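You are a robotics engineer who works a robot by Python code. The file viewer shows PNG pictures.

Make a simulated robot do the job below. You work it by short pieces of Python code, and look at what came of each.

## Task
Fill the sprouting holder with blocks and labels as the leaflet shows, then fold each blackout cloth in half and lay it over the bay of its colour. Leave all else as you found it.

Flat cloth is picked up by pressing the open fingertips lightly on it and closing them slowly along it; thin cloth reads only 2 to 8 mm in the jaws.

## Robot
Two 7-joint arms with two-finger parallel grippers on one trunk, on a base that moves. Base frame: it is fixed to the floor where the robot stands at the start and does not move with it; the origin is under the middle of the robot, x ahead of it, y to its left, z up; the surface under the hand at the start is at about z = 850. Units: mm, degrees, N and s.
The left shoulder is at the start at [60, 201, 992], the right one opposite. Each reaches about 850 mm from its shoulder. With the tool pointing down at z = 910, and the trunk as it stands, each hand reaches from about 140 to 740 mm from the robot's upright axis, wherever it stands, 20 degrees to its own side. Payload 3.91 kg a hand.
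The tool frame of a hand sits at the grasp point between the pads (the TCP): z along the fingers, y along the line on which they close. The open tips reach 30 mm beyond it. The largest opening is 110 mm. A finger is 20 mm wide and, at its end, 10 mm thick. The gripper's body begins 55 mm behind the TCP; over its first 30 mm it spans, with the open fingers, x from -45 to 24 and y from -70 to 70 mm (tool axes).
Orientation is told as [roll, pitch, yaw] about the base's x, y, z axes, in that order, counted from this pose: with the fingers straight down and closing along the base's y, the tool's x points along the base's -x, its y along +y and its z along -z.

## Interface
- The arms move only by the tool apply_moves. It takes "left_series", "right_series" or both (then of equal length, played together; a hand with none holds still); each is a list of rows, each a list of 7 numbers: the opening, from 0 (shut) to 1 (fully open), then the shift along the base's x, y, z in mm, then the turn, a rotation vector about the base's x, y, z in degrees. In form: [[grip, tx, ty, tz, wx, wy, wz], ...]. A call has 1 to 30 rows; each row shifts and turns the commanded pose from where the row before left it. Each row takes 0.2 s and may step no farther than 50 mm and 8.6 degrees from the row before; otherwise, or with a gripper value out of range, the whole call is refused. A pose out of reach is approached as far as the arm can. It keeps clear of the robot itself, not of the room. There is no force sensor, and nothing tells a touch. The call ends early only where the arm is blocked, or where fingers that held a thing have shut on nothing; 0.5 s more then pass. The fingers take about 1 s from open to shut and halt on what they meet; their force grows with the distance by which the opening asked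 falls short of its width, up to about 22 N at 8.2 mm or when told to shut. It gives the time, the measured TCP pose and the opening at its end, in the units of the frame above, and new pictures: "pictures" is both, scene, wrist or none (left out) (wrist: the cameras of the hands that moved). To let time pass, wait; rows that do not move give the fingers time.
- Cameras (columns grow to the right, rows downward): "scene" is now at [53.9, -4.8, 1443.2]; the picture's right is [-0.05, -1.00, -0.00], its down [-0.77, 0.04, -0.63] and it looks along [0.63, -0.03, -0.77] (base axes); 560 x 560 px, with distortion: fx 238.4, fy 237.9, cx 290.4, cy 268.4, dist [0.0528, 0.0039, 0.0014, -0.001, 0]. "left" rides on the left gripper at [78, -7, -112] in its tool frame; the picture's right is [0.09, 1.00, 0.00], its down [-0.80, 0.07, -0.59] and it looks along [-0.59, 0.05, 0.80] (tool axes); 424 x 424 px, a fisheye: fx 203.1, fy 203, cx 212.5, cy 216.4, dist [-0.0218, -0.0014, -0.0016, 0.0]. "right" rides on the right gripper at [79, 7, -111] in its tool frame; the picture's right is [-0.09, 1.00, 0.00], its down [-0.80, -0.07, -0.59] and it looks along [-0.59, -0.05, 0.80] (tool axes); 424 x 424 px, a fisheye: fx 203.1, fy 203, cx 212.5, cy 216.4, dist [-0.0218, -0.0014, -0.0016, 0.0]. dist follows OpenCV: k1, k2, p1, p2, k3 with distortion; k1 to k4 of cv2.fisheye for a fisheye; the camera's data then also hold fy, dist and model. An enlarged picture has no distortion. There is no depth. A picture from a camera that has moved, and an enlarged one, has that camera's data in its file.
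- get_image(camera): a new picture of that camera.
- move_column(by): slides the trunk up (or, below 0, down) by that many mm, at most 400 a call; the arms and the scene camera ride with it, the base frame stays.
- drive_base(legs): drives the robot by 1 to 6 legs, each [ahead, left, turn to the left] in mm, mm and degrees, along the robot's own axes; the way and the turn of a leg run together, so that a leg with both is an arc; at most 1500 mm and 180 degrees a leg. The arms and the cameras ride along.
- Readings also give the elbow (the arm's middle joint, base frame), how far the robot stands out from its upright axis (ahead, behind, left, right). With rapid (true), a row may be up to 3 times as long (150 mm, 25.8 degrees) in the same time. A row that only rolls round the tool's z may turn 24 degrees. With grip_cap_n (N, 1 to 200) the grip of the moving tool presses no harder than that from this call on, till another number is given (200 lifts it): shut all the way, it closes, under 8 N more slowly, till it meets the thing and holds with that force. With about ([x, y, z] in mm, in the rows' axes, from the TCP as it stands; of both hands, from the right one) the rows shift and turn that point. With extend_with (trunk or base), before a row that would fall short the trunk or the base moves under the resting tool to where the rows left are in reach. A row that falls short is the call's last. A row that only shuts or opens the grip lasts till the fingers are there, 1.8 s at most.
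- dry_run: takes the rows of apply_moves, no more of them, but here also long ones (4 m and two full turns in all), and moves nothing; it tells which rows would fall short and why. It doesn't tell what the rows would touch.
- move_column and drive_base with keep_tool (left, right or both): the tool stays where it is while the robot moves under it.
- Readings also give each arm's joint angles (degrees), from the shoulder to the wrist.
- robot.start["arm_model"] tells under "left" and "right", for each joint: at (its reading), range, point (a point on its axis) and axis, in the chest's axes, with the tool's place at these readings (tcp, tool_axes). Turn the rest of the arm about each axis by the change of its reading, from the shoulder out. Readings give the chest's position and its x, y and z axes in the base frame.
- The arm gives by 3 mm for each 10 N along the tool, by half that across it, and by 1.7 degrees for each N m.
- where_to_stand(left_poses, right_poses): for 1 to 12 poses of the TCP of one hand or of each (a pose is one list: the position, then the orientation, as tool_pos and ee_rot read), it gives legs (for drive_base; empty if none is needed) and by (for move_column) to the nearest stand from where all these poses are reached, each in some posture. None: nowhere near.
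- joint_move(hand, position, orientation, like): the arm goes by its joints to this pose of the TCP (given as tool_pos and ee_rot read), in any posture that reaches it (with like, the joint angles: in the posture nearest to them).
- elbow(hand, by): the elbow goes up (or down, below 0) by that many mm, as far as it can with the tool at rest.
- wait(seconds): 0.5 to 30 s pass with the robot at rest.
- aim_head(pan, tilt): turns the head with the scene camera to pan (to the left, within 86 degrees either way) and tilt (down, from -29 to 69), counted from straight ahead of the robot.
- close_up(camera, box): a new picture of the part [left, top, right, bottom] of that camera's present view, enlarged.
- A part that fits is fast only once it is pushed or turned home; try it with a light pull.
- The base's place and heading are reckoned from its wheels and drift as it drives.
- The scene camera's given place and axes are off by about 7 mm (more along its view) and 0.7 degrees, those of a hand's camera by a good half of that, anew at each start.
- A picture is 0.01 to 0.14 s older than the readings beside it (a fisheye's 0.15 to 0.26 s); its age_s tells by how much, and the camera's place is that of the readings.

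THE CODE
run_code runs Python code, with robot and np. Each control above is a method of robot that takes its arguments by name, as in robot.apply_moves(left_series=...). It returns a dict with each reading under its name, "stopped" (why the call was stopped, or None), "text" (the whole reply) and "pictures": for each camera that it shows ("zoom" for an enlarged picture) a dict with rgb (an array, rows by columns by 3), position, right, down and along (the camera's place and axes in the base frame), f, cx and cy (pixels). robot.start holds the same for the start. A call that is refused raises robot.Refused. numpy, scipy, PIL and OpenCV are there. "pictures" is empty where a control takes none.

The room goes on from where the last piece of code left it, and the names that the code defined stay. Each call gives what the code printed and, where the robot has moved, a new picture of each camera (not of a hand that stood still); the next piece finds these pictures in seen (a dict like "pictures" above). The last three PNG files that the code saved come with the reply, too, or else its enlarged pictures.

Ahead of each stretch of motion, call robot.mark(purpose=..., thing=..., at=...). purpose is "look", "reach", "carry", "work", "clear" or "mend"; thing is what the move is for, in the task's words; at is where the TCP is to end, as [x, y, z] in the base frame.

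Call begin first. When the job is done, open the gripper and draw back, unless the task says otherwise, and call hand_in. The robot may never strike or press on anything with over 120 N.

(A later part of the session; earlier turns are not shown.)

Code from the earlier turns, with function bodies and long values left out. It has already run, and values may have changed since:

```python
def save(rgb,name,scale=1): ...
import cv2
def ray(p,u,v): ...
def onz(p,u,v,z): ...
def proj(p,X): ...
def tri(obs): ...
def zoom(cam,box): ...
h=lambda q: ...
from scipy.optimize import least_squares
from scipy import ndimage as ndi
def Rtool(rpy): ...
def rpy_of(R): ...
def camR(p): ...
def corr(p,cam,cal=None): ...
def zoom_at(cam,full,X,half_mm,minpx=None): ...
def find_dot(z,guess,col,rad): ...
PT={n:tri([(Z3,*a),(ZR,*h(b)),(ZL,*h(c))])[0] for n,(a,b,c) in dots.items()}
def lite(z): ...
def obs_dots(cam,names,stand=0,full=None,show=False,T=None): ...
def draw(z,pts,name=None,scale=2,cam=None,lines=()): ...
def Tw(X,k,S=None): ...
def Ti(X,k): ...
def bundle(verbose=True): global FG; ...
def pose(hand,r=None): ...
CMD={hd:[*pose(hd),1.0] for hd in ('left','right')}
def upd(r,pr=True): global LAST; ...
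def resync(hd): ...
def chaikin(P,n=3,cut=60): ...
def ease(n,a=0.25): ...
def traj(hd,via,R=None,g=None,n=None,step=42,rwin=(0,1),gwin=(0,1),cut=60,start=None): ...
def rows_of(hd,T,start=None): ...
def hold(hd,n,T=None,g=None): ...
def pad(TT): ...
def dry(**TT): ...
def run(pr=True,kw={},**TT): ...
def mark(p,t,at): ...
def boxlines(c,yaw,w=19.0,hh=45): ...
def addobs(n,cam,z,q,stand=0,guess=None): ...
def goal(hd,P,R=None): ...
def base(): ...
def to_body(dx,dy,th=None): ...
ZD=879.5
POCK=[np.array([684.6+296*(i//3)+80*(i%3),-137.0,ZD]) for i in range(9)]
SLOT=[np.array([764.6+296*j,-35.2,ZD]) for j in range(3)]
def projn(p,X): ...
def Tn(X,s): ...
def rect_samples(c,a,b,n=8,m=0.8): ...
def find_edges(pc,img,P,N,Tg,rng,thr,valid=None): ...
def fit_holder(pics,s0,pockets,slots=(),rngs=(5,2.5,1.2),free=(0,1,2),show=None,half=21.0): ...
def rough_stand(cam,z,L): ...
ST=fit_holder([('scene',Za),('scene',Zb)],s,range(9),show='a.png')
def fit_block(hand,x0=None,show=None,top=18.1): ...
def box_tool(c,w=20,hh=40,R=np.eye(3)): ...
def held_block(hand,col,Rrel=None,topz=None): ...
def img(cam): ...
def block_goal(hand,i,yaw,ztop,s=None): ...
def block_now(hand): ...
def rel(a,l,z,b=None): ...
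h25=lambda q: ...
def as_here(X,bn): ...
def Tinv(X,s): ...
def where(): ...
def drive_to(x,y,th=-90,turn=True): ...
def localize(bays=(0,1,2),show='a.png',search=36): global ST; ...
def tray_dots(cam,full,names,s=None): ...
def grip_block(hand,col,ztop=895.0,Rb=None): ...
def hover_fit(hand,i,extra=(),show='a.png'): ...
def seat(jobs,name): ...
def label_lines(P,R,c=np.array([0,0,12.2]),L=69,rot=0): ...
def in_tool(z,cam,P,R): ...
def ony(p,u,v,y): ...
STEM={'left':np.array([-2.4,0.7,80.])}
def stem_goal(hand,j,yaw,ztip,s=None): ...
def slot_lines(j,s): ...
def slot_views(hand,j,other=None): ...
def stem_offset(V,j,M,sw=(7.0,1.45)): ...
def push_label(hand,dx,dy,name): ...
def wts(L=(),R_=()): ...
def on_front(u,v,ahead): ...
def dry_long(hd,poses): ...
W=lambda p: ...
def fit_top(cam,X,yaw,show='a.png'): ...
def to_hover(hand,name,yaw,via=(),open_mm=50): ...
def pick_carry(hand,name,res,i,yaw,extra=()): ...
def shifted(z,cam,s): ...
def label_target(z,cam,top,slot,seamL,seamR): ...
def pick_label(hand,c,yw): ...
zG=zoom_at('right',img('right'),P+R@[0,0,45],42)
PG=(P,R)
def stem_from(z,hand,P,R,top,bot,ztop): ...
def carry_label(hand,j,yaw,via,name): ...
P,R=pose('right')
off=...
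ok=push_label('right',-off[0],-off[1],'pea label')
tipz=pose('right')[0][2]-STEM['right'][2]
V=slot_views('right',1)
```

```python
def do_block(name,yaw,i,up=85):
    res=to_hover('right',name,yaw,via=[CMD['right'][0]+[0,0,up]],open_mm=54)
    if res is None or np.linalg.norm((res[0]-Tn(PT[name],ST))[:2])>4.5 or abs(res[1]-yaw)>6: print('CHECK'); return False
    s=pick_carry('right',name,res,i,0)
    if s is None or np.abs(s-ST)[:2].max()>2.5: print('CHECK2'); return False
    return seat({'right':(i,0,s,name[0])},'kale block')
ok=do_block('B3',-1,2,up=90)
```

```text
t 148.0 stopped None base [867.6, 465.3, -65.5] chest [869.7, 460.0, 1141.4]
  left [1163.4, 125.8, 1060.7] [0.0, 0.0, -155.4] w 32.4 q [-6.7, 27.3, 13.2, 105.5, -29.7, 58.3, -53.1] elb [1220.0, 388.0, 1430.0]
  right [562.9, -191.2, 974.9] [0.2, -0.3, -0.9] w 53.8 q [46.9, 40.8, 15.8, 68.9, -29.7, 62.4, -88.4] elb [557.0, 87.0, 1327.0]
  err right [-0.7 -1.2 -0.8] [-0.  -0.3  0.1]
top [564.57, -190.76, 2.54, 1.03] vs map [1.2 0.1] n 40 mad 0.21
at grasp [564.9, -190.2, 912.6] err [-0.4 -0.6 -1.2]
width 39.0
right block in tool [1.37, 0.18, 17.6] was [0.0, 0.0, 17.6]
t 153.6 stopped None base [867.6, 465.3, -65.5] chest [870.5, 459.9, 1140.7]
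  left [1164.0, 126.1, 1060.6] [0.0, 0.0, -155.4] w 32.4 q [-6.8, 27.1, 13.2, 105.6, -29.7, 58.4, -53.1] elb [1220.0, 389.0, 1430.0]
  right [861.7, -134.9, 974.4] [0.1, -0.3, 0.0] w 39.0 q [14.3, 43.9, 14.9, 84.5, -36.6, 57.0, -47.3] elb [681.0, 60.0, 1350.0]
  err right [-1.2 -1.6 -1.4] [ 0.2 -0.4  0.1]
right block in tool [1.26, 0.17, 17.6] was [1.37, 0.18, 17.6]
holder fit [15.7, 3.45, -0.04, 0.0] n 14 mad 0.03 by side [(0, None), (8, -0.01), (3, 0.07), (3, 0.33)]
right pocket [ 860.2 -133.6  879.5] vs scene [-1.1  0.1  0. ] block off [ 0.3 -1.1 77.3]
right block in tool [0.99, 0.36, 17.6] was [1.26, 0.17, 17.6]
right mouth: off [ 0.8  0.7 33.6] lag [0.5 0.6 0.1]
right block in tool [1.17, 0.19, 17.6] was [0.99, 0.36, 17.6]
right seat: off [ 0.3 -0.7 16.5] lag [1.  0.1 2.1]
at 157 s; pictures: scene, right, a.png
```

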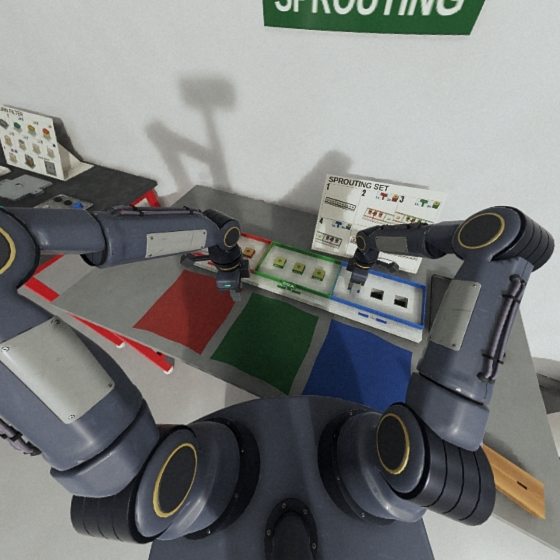

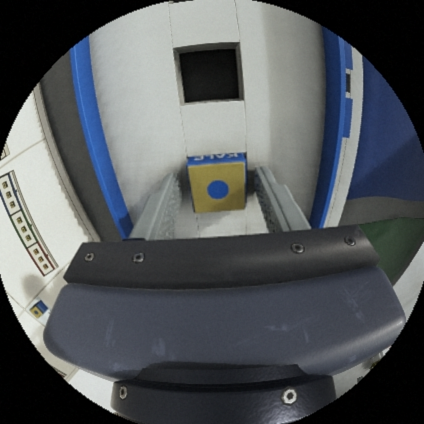

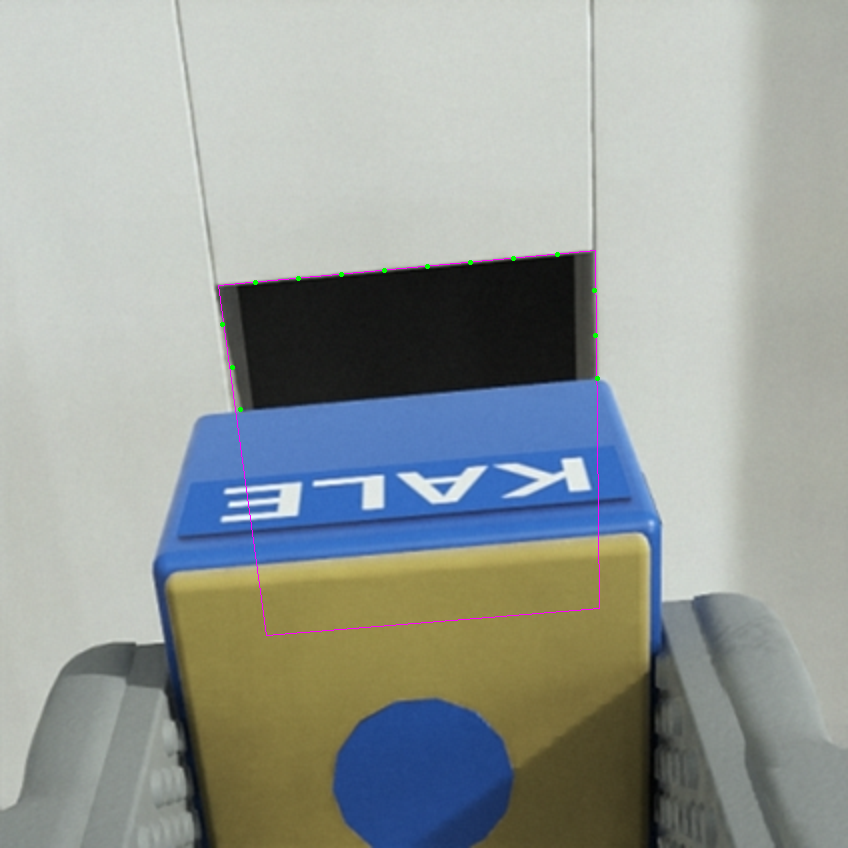

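```python
ok=ok and do_block('B2',2,1)
ok=ok and do_block('B1',1,0)
if ok:
    XL=Tn([539.0,206.0,985],ST); g=goal('right',XL,Rtool([0,0,-13]))
    T=traj('right',[CMD['right'][0]+[0,0,95],g[0]+[0,0,45],g[0]],g[1],g=0.3,cut=50,gwin=(0.2,0.8))
    r=dry(right=T); dry_long('right',[(p,R_) for p,R_,_ in T]+[(g[0]-[0,0,52],g[1])])
    if 'every row' in r['text']:
        mark('reach','kale label',[XL[0],XL[1],934]); run(right=T)
        zLab=zoom_at('right',img('right'),[XL[0],XL[1],895],45); save(zLab['rgb'],'a.png',2)
```

```text
t 160.6 stopped None base [867.6, 465.3, -65.5] chest [869.6, 459.7, 1142.5]
  left [1163.3, 125.8, 1060.7] [0.0, 0.0, -155.4] w 32.4 q [-6.7, 27.3, 13.2, 105.7, -29.8, 58.1, -53.1] elb [1220.0, 388.0, 1431.0]
  right [500.5, -270.0, 975.4] [0.1, 0.2, 1.7] w 55.0 q [45.9, 59.1, 17.5, 29.4, -31.2, 80.3, -103.4] elb [564.0, 34.0, 1234.0]
  err right [-0.7 -1.2 -1. ] [ 0.3  0.  -0.1]
top [502.75, -270.3, 2.52, 1.03] vs map [2.1 0.1] n 40 mad 0.13
at grasp [502.4, -269.8, 913.5] err [-1.1 -0.7 -0.5]
width 39.0
right block in tool [1.08, 0.19, 17.9] was [0.0, 0.0, 17.9]
t 165.4 stopped None base [867.5, 465.3, -65.5] chest [870.2, 459.8, 1141.7]
  left [1163.7, 125.8, 1060.6] [0.0, 0.0, -155.5] w 32.4 q [-6.8, 27.3, 13.2, 105.6, -29.7, 58.2, -53.1] elb [1220.0, 388.0, 1430.0]
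  right [783.4, -133.6, 975.1] [-0.2, 0.0, -0.2] w 39.0 q [23.4, 38.2, 14.9, 89.7, -36.4, 54.2, -55.0] elb [638.0, 79.0, 1363.0]
  err right [ 0.  -0.6 -0.9] [-0.  -0.1 -0.1]
right block in tool [1.19, 0.21, 17.9] was [1.08, 0.19, 17.9]
holder fit [15.85, 3.01, -0.04, 0.0] n 14 mad 0.03 by side [(0, None), (8, 0.0), (3, 0.1), (3, 0.71)]
right pocket [ 780.4 -134.   879.5] vs scene [-1.  -0.4  0. ] block off [ 1.9  0.5 77.7]
right block in tool [1.17, 0.24, 17.9] was [1.19, 0.21, 17.9]
right mouth: off [-0.4  0.1 34.1] lag [-0.4  0.2  0.6]
right block in tool [1.07, 0.19, 17.9] was [1.17, 0.24, 17.9]
right seat: off [ 0.1 -0.5 16.3] lag [-0.5 -0.3  2.4]
t 172.0 stopped None base [867.6, 465.3, -65.5] chest [869.4, 459.7, 1141.5]
  left [1163.4, 125.8, 1060.7] [0.0, 0.0, -155.4] w 32.4 q [-6.7, 27.2, 13.2, 105.6, -29.7, 58.2, -53.2] elb [1220.0, 388.0, 1430.0]
  right [429.3, -232.6, 974.0] [0.2, -0.2, 1.0] w 55.0 q [53.7, 55.7, 16.1, 32.8, -27.4, 78.5, -110.3] elb [530.0, 58.0, 1244.0]
  err right [-0.8 -1.2 -1.4] [ 0.2 -0.2 -0.1]
top [429.27, -232.39, 1.16, 1.01] vs map [-0.5 -0.1] n 40 mad 0.12
at grasp [429.3, -232.8, 913.4] err [-0.8 -1.6 -1. ]
width 39.0
right block in tool [-1.01, 0.39, 18.8] was [0.0, 0.0, 18.8]
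t 177.0 stopped None base [867.5, 465.3, -65.5] chest [869.9, 459.9, 1141.9]
  left [1163.5, 125.9, 1060.7] [0.0, 0.0, -155.5] w 32.4 q [-6.7, 27.3, 13.2, 105.6, -29.7, 58.2, -53.1] elb [1220.0, 388.0, 1431.0]
  right [700.5, -133.8, 976.0] [-0.2, -0.2, 0.2] w 39.0 q [34.0, 34.1, 15.4, 91.0, -34.6, 53.0, -66.7] elb [600.0, 99.0, 1369.0]
  err right [-0.6 -1.3 -0.4] [ 0.2 -0.4  0.3]
right block in tool [-1.17, 0.3, 18.8] was [-1.01, 0.39, 18.8]
holder fit [16.47, 3.35, -0.04, 0.0] n 13 mad 0.01 by side [(0, None), (8, -0.0), (3, 0.06), (2, 0.65)]
right pocket [ 701.  -133.6  879.5] vs scene [-0.4 -0.   0. ] block off [ 0.8  0.  77.7]
right block in tool [-1.1, 0.29, 18.8] was [-1.17, 0.3, 18.8]
right mouth: off [ 0.2  0.2 33.1] lag [ 0.4  0.3 -0.4]
right block in tool [-1.01, 0.21, 18.8] was [-1.1, 0.29, 18.8]
right seat: off [-0.1  0.1 16.6] lag [0.5 0.5 1.7]
dry 15 rows: every row is in reach
every row is in reach
t 184.5 stopped None base [867.6, 465.3, -65.5] chest [869.8, 461.1, 1141.8]
  left [1163.9, 126.1, 1060.7] [0.0, 0.0, -155.4] w 32.4 q [-6.7, 27.5, 13.2, 105.4, -29.7, 58.3, -53.2] elb [1220.0, 387.0, 1430.0]
  right [556.5, 208.2, 984.9] [-0.2, -0.1, -12.7] w 33.5 q [60.1, -9.2, -15.1, 144.7, -16.7, 25.5, -114.2] elb [637.0, 319.0, 1472.0]
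  err right [ 0.3 -2.2 -0.6] [-0.  -0.2  0.3]
at 184 s; pictures: scene, right, a.png
```

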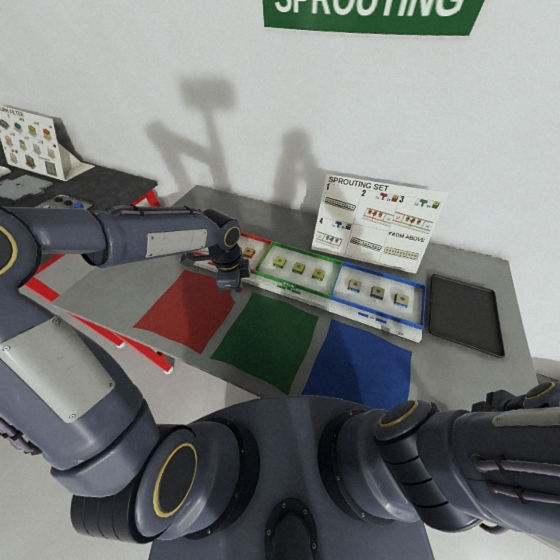

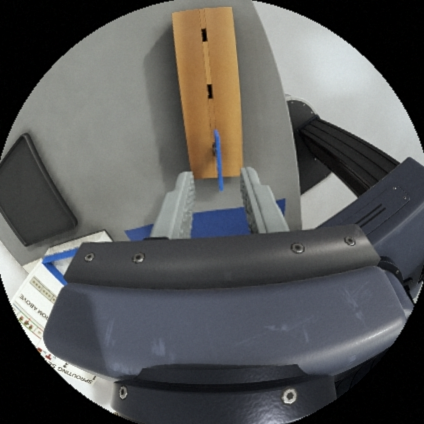

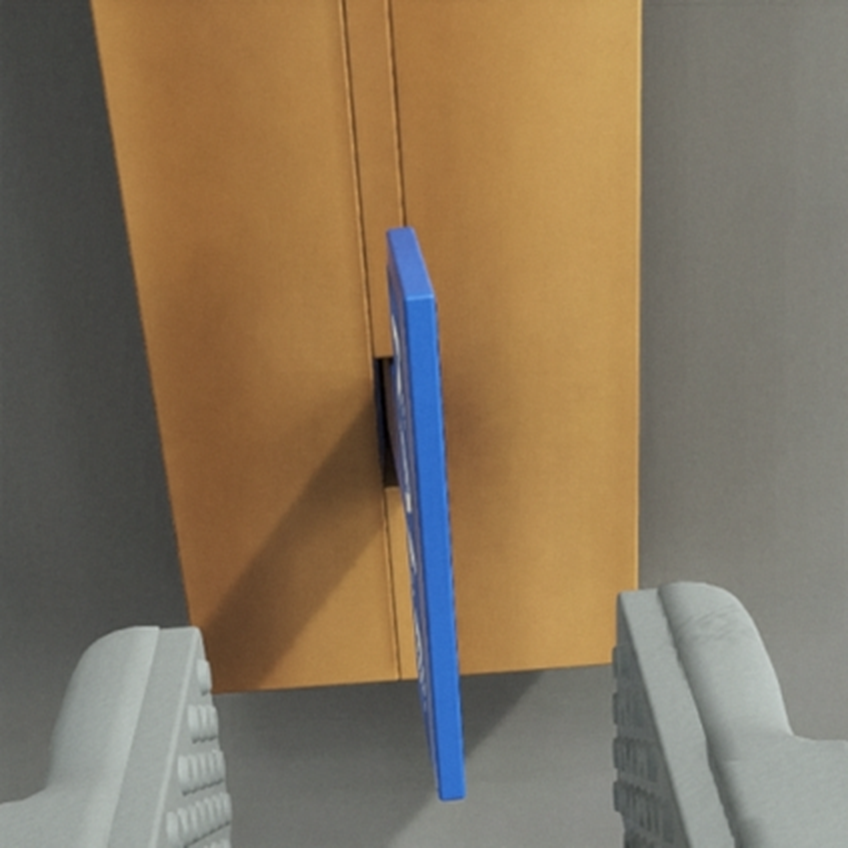

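```python
c,yw=label_target(zLab,'right',[(420,296),(453,797)],[(373,358),(384,487)],[(341,0),(400,679)],[(387,0),(436,677)])
if abs(yw+13)<2:
    pick_label('right',c,yw)
    P,R=pose('right'); zG=zoom_at('right',img('right'),P+R@[0,0,45],42); save(zG['rgb'],'a.png',2); PG=(P,R)
```

```text
top centre [557.8 210.8 922. ] len 53.5 slot centre [556.9 207.  875. ] len 16.0 width 5.0 yaw -12.8
t 185.7 stopped None base [867.6, 465.3, -65.5] chest [869.6, 460.9, 1141.8]
  left [1163.7, 125.8, 1060.7] [0.0, 0.0, -155.4] w 32.4 q [-6.7, 27.5, 13.2, 105.4, -29.7, 58.3, -53.2] elb [1220.0, 387.0, 1430.0]
  right [556.0, 207.1, 933.3] [0.4, 0.1, -13.2] w 33.5 q [60.2, 6.2, -17.7, 145.5, -16.6, 9.6, -113.5] elb [588.0, 247.0, 1447.0]
  err right [-0.6 -2.1 -1.1] [ 0.4 -0.2 -0.1]
w 2.0 [556.0, 207.3, 933.4]
at 187 s; pictures: scene, right, a.png
```

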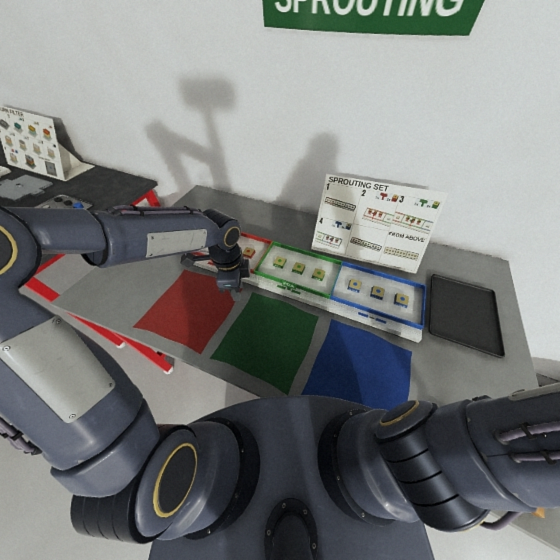

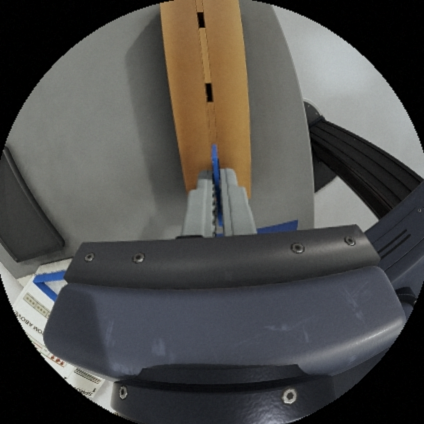

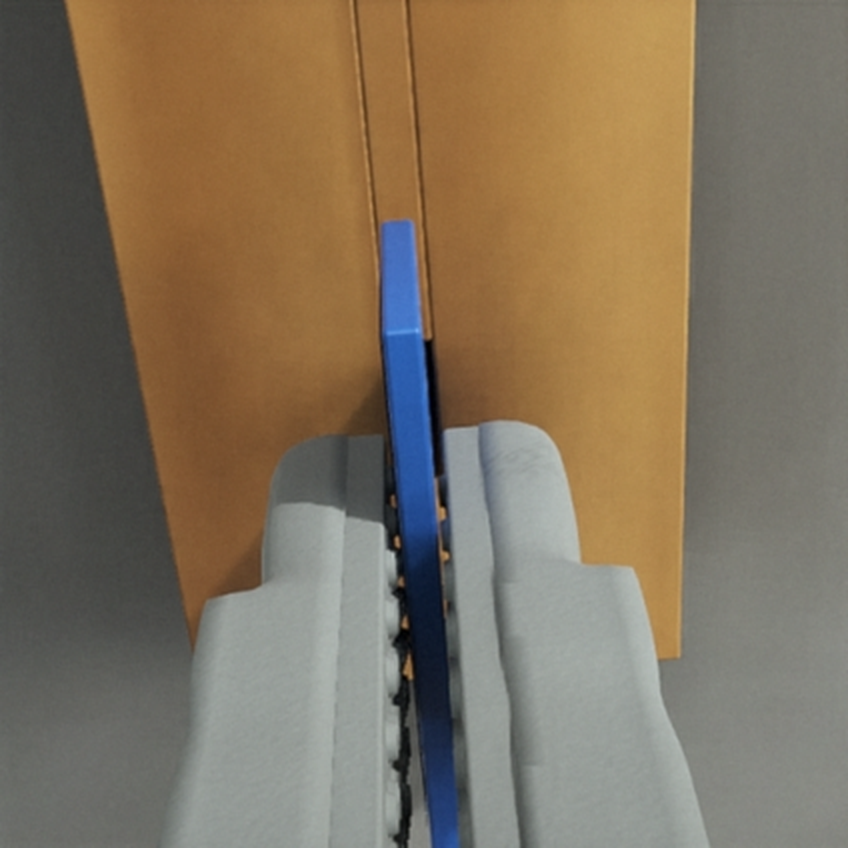

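```python
STEM['right']=stem_from(zG,'right',*PG,(402,332),(397,221),933.4-922.2); STEM['right'][2]-=0.4; print(STEM['right'])
if carry_label('right',0,0,[Tn([600,70,1025],ST)],'kale label'): V=slot_views('right',0)
```

```text
head edge [25.89, 0.38, 11.2] [25.96, 0.08, 39.2]
[-1.1  0.1 77.9]
dry 16 rows: every row is in reach
t 190.2 stopped None base [867.6, 465.3, -65.5] chest [870.2, 460.2, 1142.2]
  left [1163.9, 126.1, 1060.7] [0.0, 0.0, -155.4] w 32.4 q [-6.7, 27.3, 13.2, 105.6, -29.8, 58.2, -53.1] elb [1220.0, 388.0, 1431.0]
  right [780.9, -31.9, 964.7] [0.0, 0.3, 0.2] w 2.0 q [27.2, 29.7, 19.9, 112.6, -44.6, 44.9, -41.6] elb [617.0, 117.0, 1392.0]
  err right [-0.  -1.9 -1.2] [ 0.1 -0.   0.1]
at 190 s; pictures: scene, right, a.png, b.png
```

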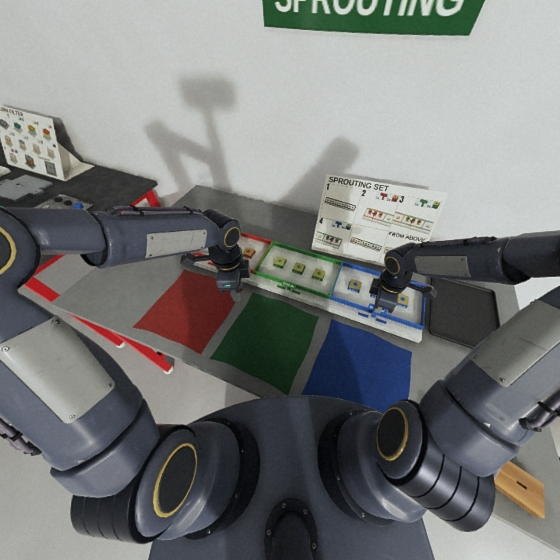

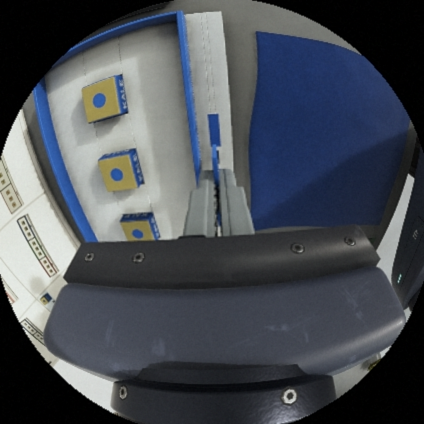

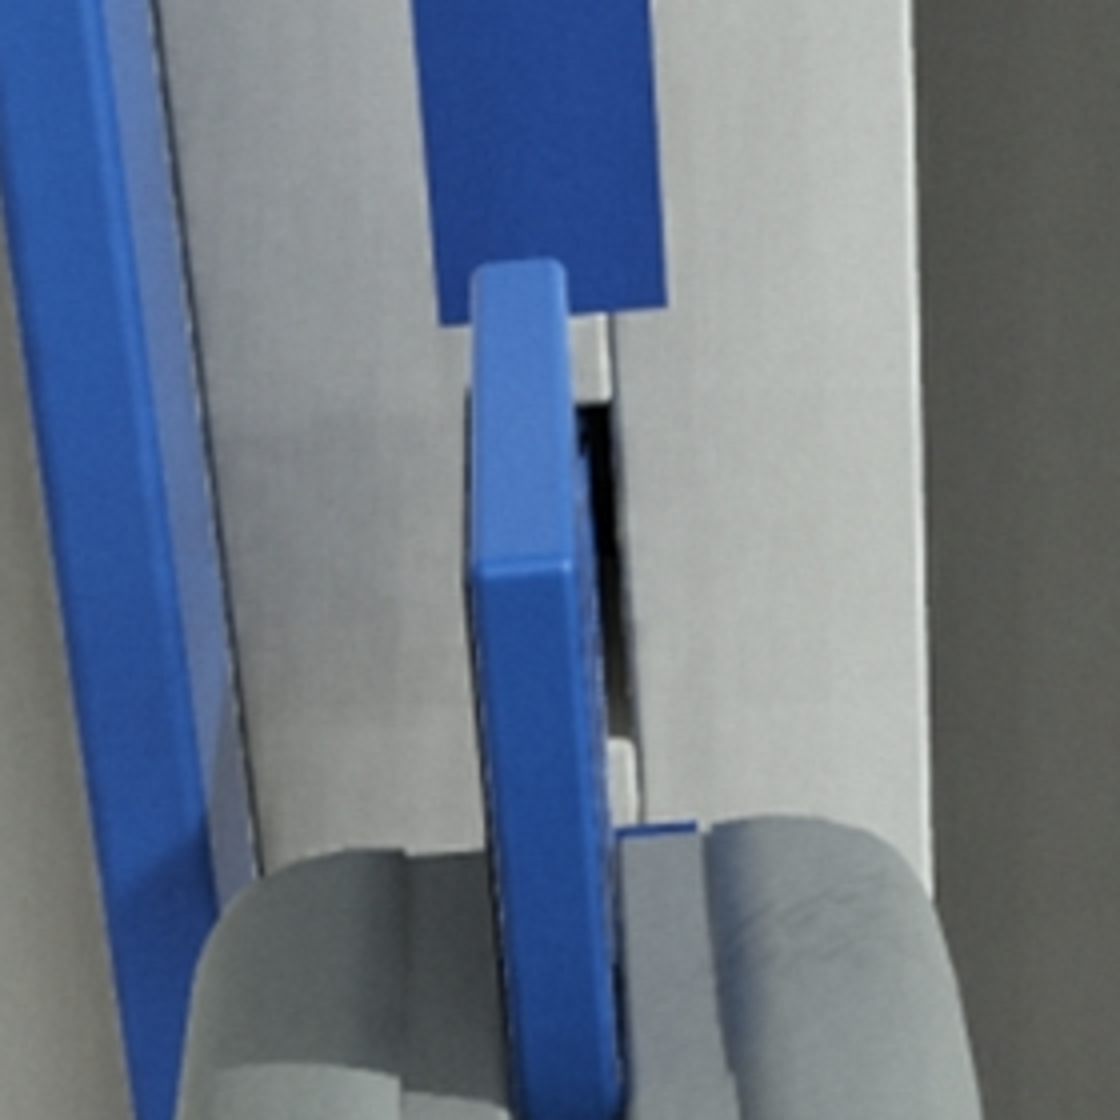

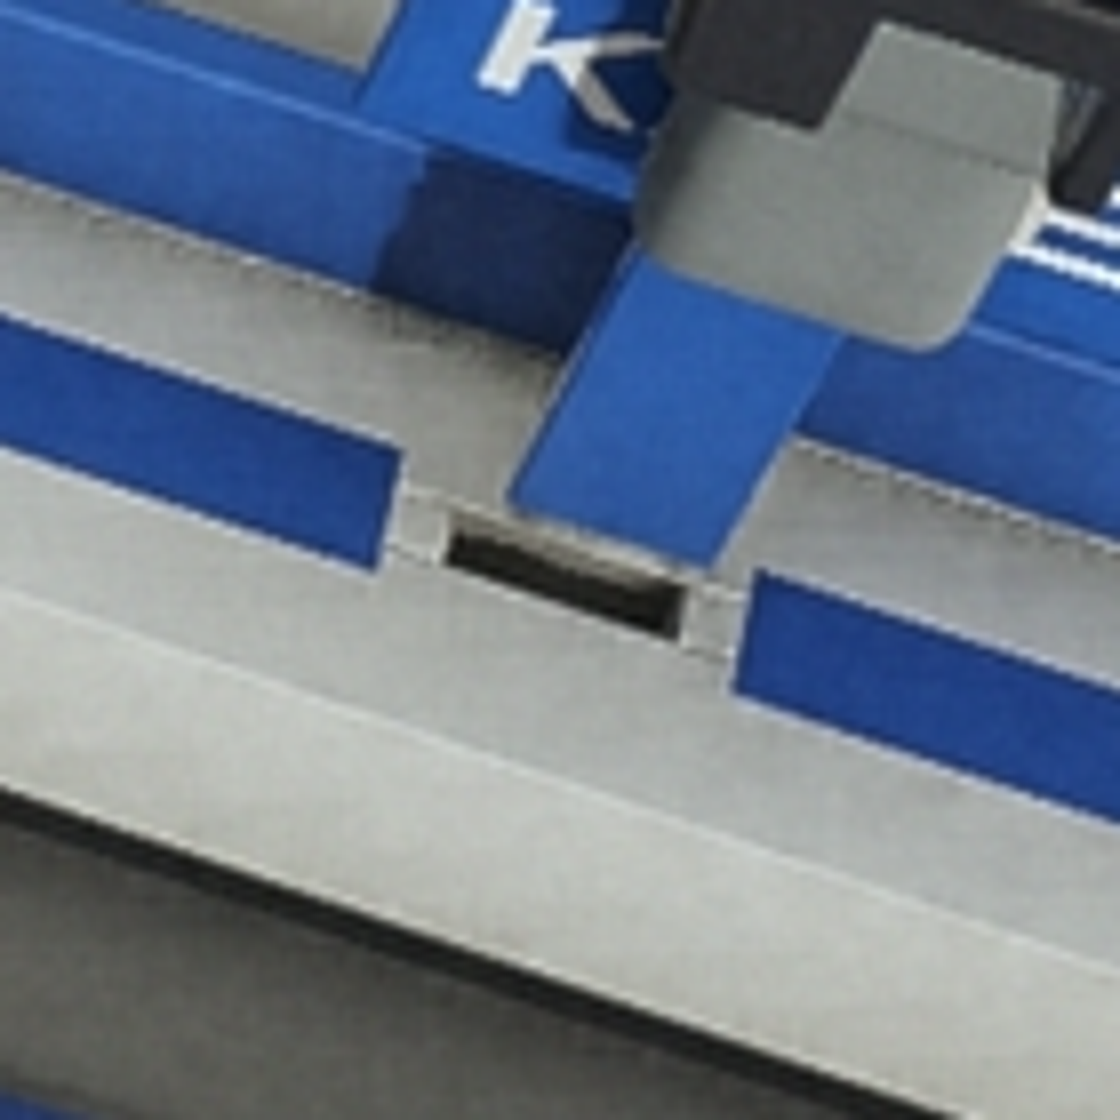

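```python
off=stem_offset(V,0,{'scene':([(1,1,(442,564)),(-1,1,(678,641)),(-1,-1,(686,585))],[(1,1,(511,506)),(-1,1,(712,570))]),
 'right':([(-1,1,(614,402)),(1,1,(636,738))],[(-1,1,(588,456))])})
P,R=pose('right'); print('model',P+R@STEM['right']-Tn(SLOT[0],ST))
if np.abs(off[:2]).max()<2.5 and 3<off[2]<10:
    mark('work','kale label',CMD['right'][0]+[-off[0],-off[1],-30])
    run(right=traj('right',CMD['right'][0]+[-off[0],-off[1],1.8-off[2]],n=2)); V=slot_views('right',0)
```

```text
scene slot vs map [[0.0, 0.82, 0.0], [-0.38, 0.61, 0.0], [-0.17, 0.75, 0.0]]
right slot vs map [[0.83, 0.63, 0.0], [0.81, 0.62, 0.0]]
offset [-1.19, -0.4, 7.98] res [[0.27, -0.12, 0.04], [-0.25, 0.11, -0.03], [-0.02, 0.01, -0.01]]
model [ 0.2 -0.   7.3]
t 190.8 stopped None base [867.6, 465.3, -65.5] chest [870.2, 460.2, 1142.2]
  left [1163.9, 126.0, 1060.6] [0.0, 0.0, -155.4] w 32.4 q [-6.7, 27.4, 13.2, 105.6, -29.8, 58.2, -53.1] elb [1220.0, 388.0, 1431.0]
  right [781.8, -31.5, 958.3] [0.1, 0.3, 0.2] w 2.0 q [26.9, 30.6, 19.3, 112.7, -45.4, 44.1, -40.9] elb [619.0, 112.0, 1389.0]
  err right [-0.3 -1.9 -1.5] [ 0.2 -0.   0.1]
at 191 s; pictures: scene, right, a.png, b.png
```

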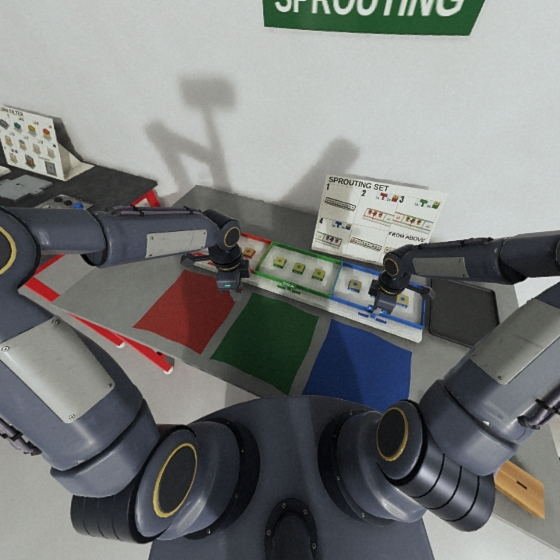

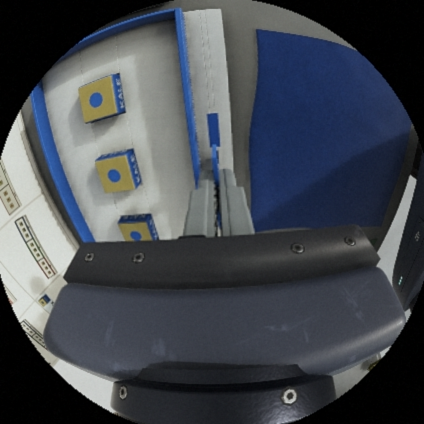

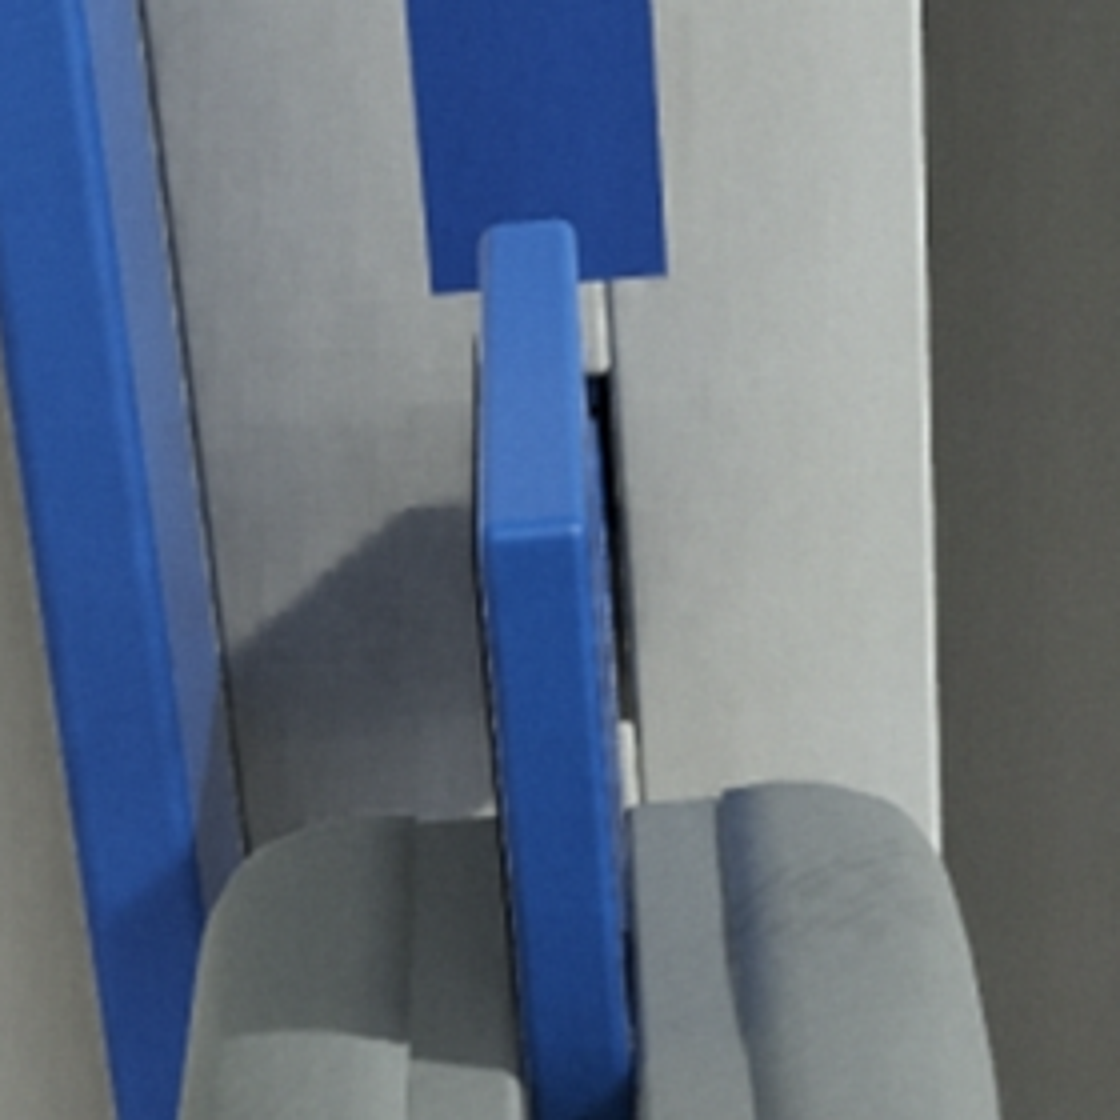

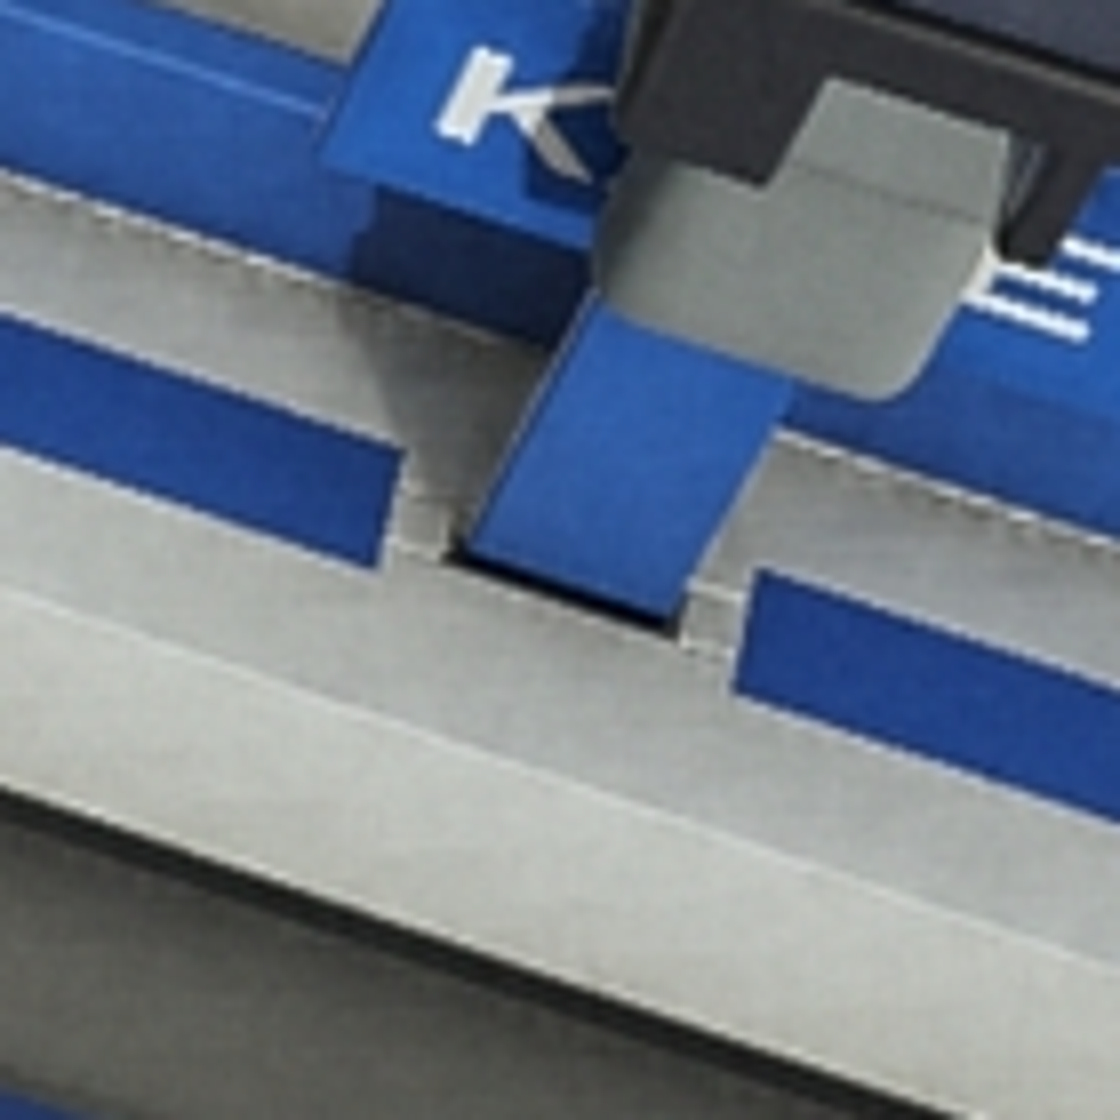

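```python
off=stem_offset(V,0,{'scene':([(1,1,(443,562)),(-1,1,(678,639))],[(1,1,(467,555)),(-1,1,(670,621))]),
 'right':([(-1,1,(613,372)),(1,1,(636,720))],[(-1,1,(599,418))])})
STEM['right'][2]=77.6
ok=push_label('right',-off[0],-off[1],'kale label')
tipz=pose('right')[0][2]-STEM['right'][2]
if ok and tipz<857:
    mark('clear','kale label',CMD['right'][0]+[0,0,80]); run(pr=False,right=hold('right',1,g=0.2))
# look at the cloth closely
fr=img('right'); X=Tn([700,10,851],ST); save(zoom_at('right',fr,X,70)['rgb'],'a.png',2)
fl=img('left'); save(zoom_at('left',fl,Tn([1210,130,851],ST),140)['rgb'],'b.png',2)
save(zoom('scene',[125,200,435,420])['rgb'],'c.png',2)
```

```text
scene slot vs map [[-0.03, 0.54, 0.0], [-0.36, 0.35, -0.0]]
right slot vs map [[-0.16, 0.47, 0.0], [-0.21, 0.45, 0.0]]
offset [0.11, 0.48, 1.61] res [[0.36, -0.25, 0.1], [0.08, -0.09, 0.04], [-0.44, 0.34, -0.15]]
lag [ 0.  -0.4  0.6] tip z 874.8
lag [ 0.2 -0.2  2.7] tip z 855.1999999999999 pose [781.9, -32.2, 932.8] w 2.0
at 194 s; pictures: scene, right, a.png, b.png, c.png
```

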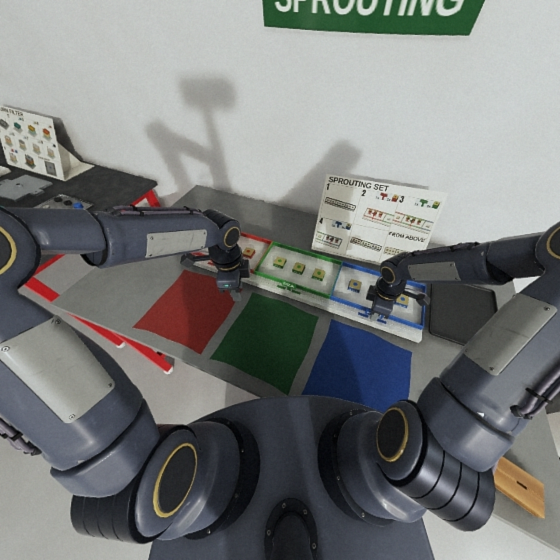

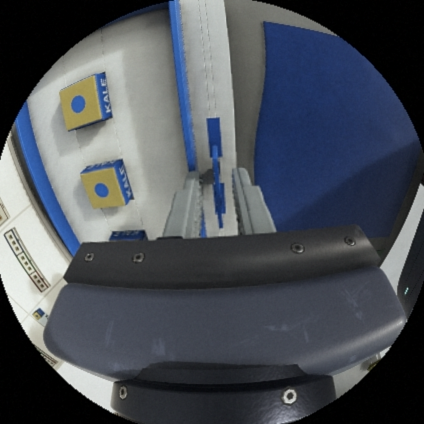

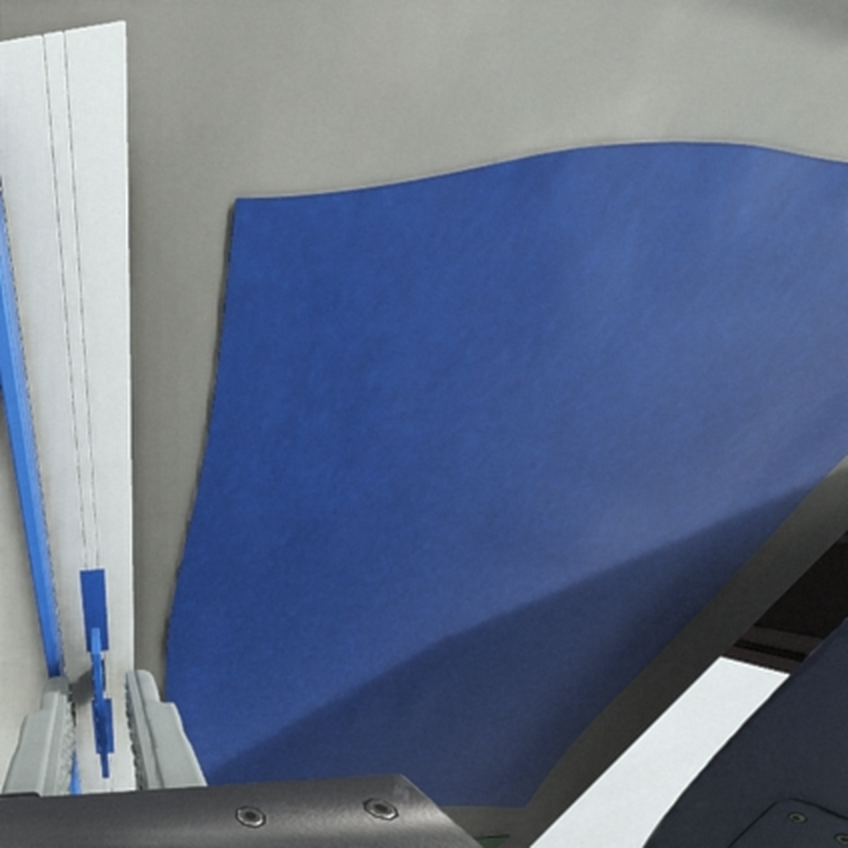

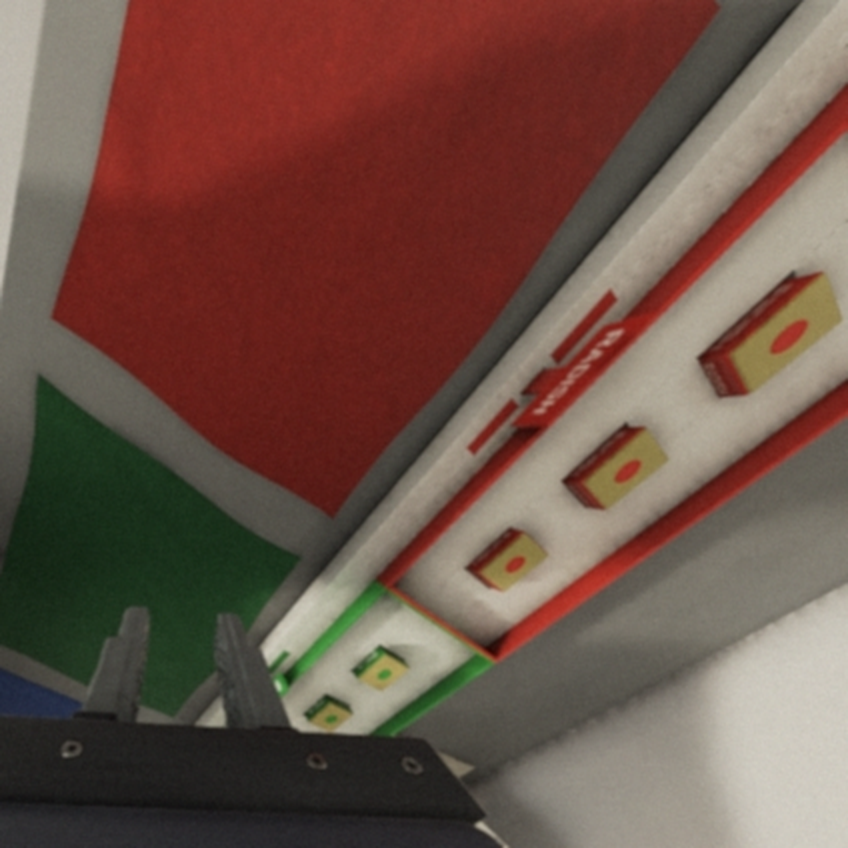

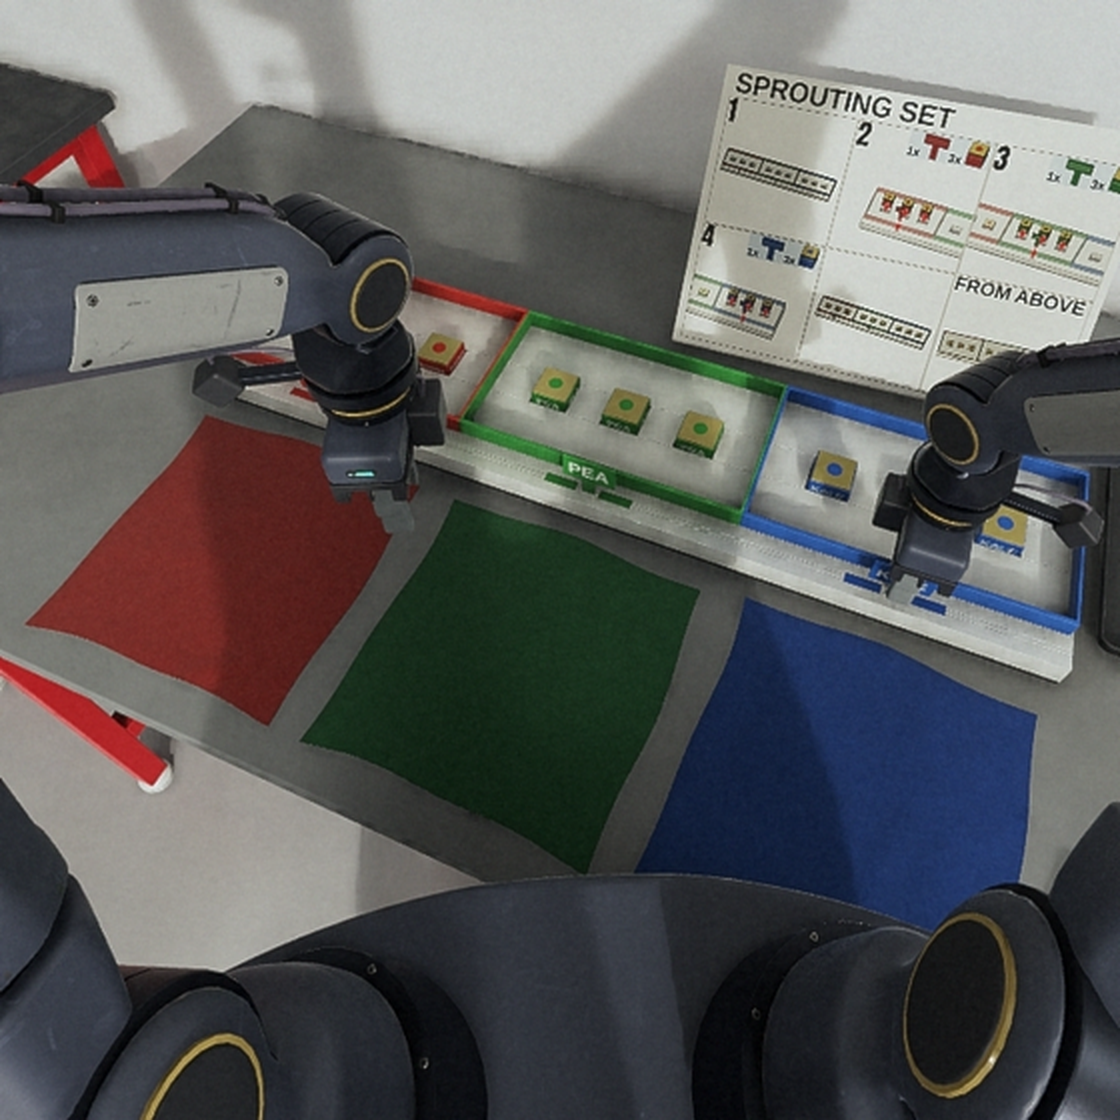

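```python
hd0=base()[2]
TR=traj('right',[CMD['right'][0]+[0,0,95],rel(380,-160,1010)],Rtool([0,0,hd0+90]),g=0.45,rwin=(0.3,1),gwin=(0.35,1),cut=45)
TL=traj('left',[rel(380,160,1010)],Rtool([0,0,hd0-90]),g=0.45,n=len(TR))
r=dry(left=TL,right=TR)
if 'every row' in r['text']:
    mark('reach','blue cloth',Tn([605,125,1010],ST)); run(left=TL,right=TR)
    drive_to(765,505,-90)
def rectify(z,cam,zp,x0,x1,y0,y1,res=1.0,s=None):
    """top view in the table's frame, as the robot sees it: +x to the left, -y up"""
    pc=corr(z,cam); xs=np.arange(x1,x0,-res); ys=np.arange(y0,y1,res); XX,YY=np.meshgrid(xs,ys)
    Wp=Tn(np.stack([XX,YY,np.full_like(XX,zp)],-1),ST if s is None else s); uv=projn(pc,Wp).astype(np.float32)
    return cv2.remap(z['rgb'].astype(np.uint8),uv[...,0],uv[...,1],cv2.INTER_CUBIC),XX,YY
def localize2(bays):
    global ST
    full=img('scene'); Wl=[];Q=[]
    for j in bays:
        z=zoom_at('scene',full,Tn(POCK[3*j+1],ST),160); im,XX,YY=rectify(z,'scene',896,POCK[3*j][0]-70,POCK[3*j+2][0]+70,-210,-70,0.5)
        f=im.astype(float); yl=(np.minimum(f[...,0],f[...,1])-f[...,2])/(f.sum(2)+30)>0.11
        lab,n=ndi.label(ndi.binary_fill_holes(ndi.binary_opening(yl,iterations=2)))
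        for k in range(1,n+1):
            m=lab==k; a=m.sum()*0.25
            if 1250<a<1550:
                c=np.array([XX[m].mean(),YY[m].mean(),896]); i=int(np.argmin([np.linalg.norm(c-p) for p in POCK])); Wl.append([*POCK[i][:2],896]); Q.append(Tn(c,ST))
    Wl=np.array(Wl);Q=np.array(Q); print('blocks seen',len(Wl))
    if len(Wl)>=2:
        sol=least_squares(lambda x:np.r_[(Tn(Wl,[*x,0])-Q)[:,:2].ravel(),(x[2]-ST[2])*1.5],ST[:3]); ST=np.r_[sol.x,0]; print('stand',ST,'res',np.abs(sol.fun).max().round(1),'world',where())
    return full
full=localize2((0,1))
```

```text
dry 6 rows: every row is in reach
t 196.1 stopped None base [867.6, 465.3, -65.5] chest [870.5, 460.6, 1142.2]
  left [1169.6, 186.2, 1009.6] [-0.1, 0.0, -155.5] w 48.0 q [-3.5, 24.9, 10.1, 120.0, -34.3, 45.7, -50.9] elb [1225.0, 404.0, 1433.0]
  right [879.1, 51.3, 1009.4] [0.3, -0.3, 24.5] w 49.5 q [13.3, 27.0, 28.9, 119.8, -43.1, 50.5, -44.0] elb [650.0, 131.0, 1413.0]
  err left [-1.2  0.3 -0.4] [ 0.1  0.  -0. ]
  err right [-0.5 -1.9 -0.6] [ 0.4 -0.1  0. ]
t 197.9 stopped None base [780.4, 508.2, -90.2] chest [781.6, 504.2, 1142.2]
  left [938.6, 129.4, 1009.6] [-0.2, 0.0, 179.8] w 48.0 q [-3.5, 24.9, 10.1, 119.9, -34.3, 45.8, -50.9] elb [1079.0, 304.0, 1433.0]
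  right [618.2, 128.4, 1009.2] [0.3, -0.3, -0.2] w 49.5 q [13.3, 27.0, 28.9, 119.7, -43.1, 50.5, -44.1] elb [443.0, 297.0, 1413.0]
world [763.2 504.8 -90.2]
blocks seen 3
stand [18.1  5.6 -0.1  0. ] res 0.5 world [761.8 502.6 -90.1]
at 198 s; pictures: scene, right, left, 529_zoom.png, 530_zoom.png
```

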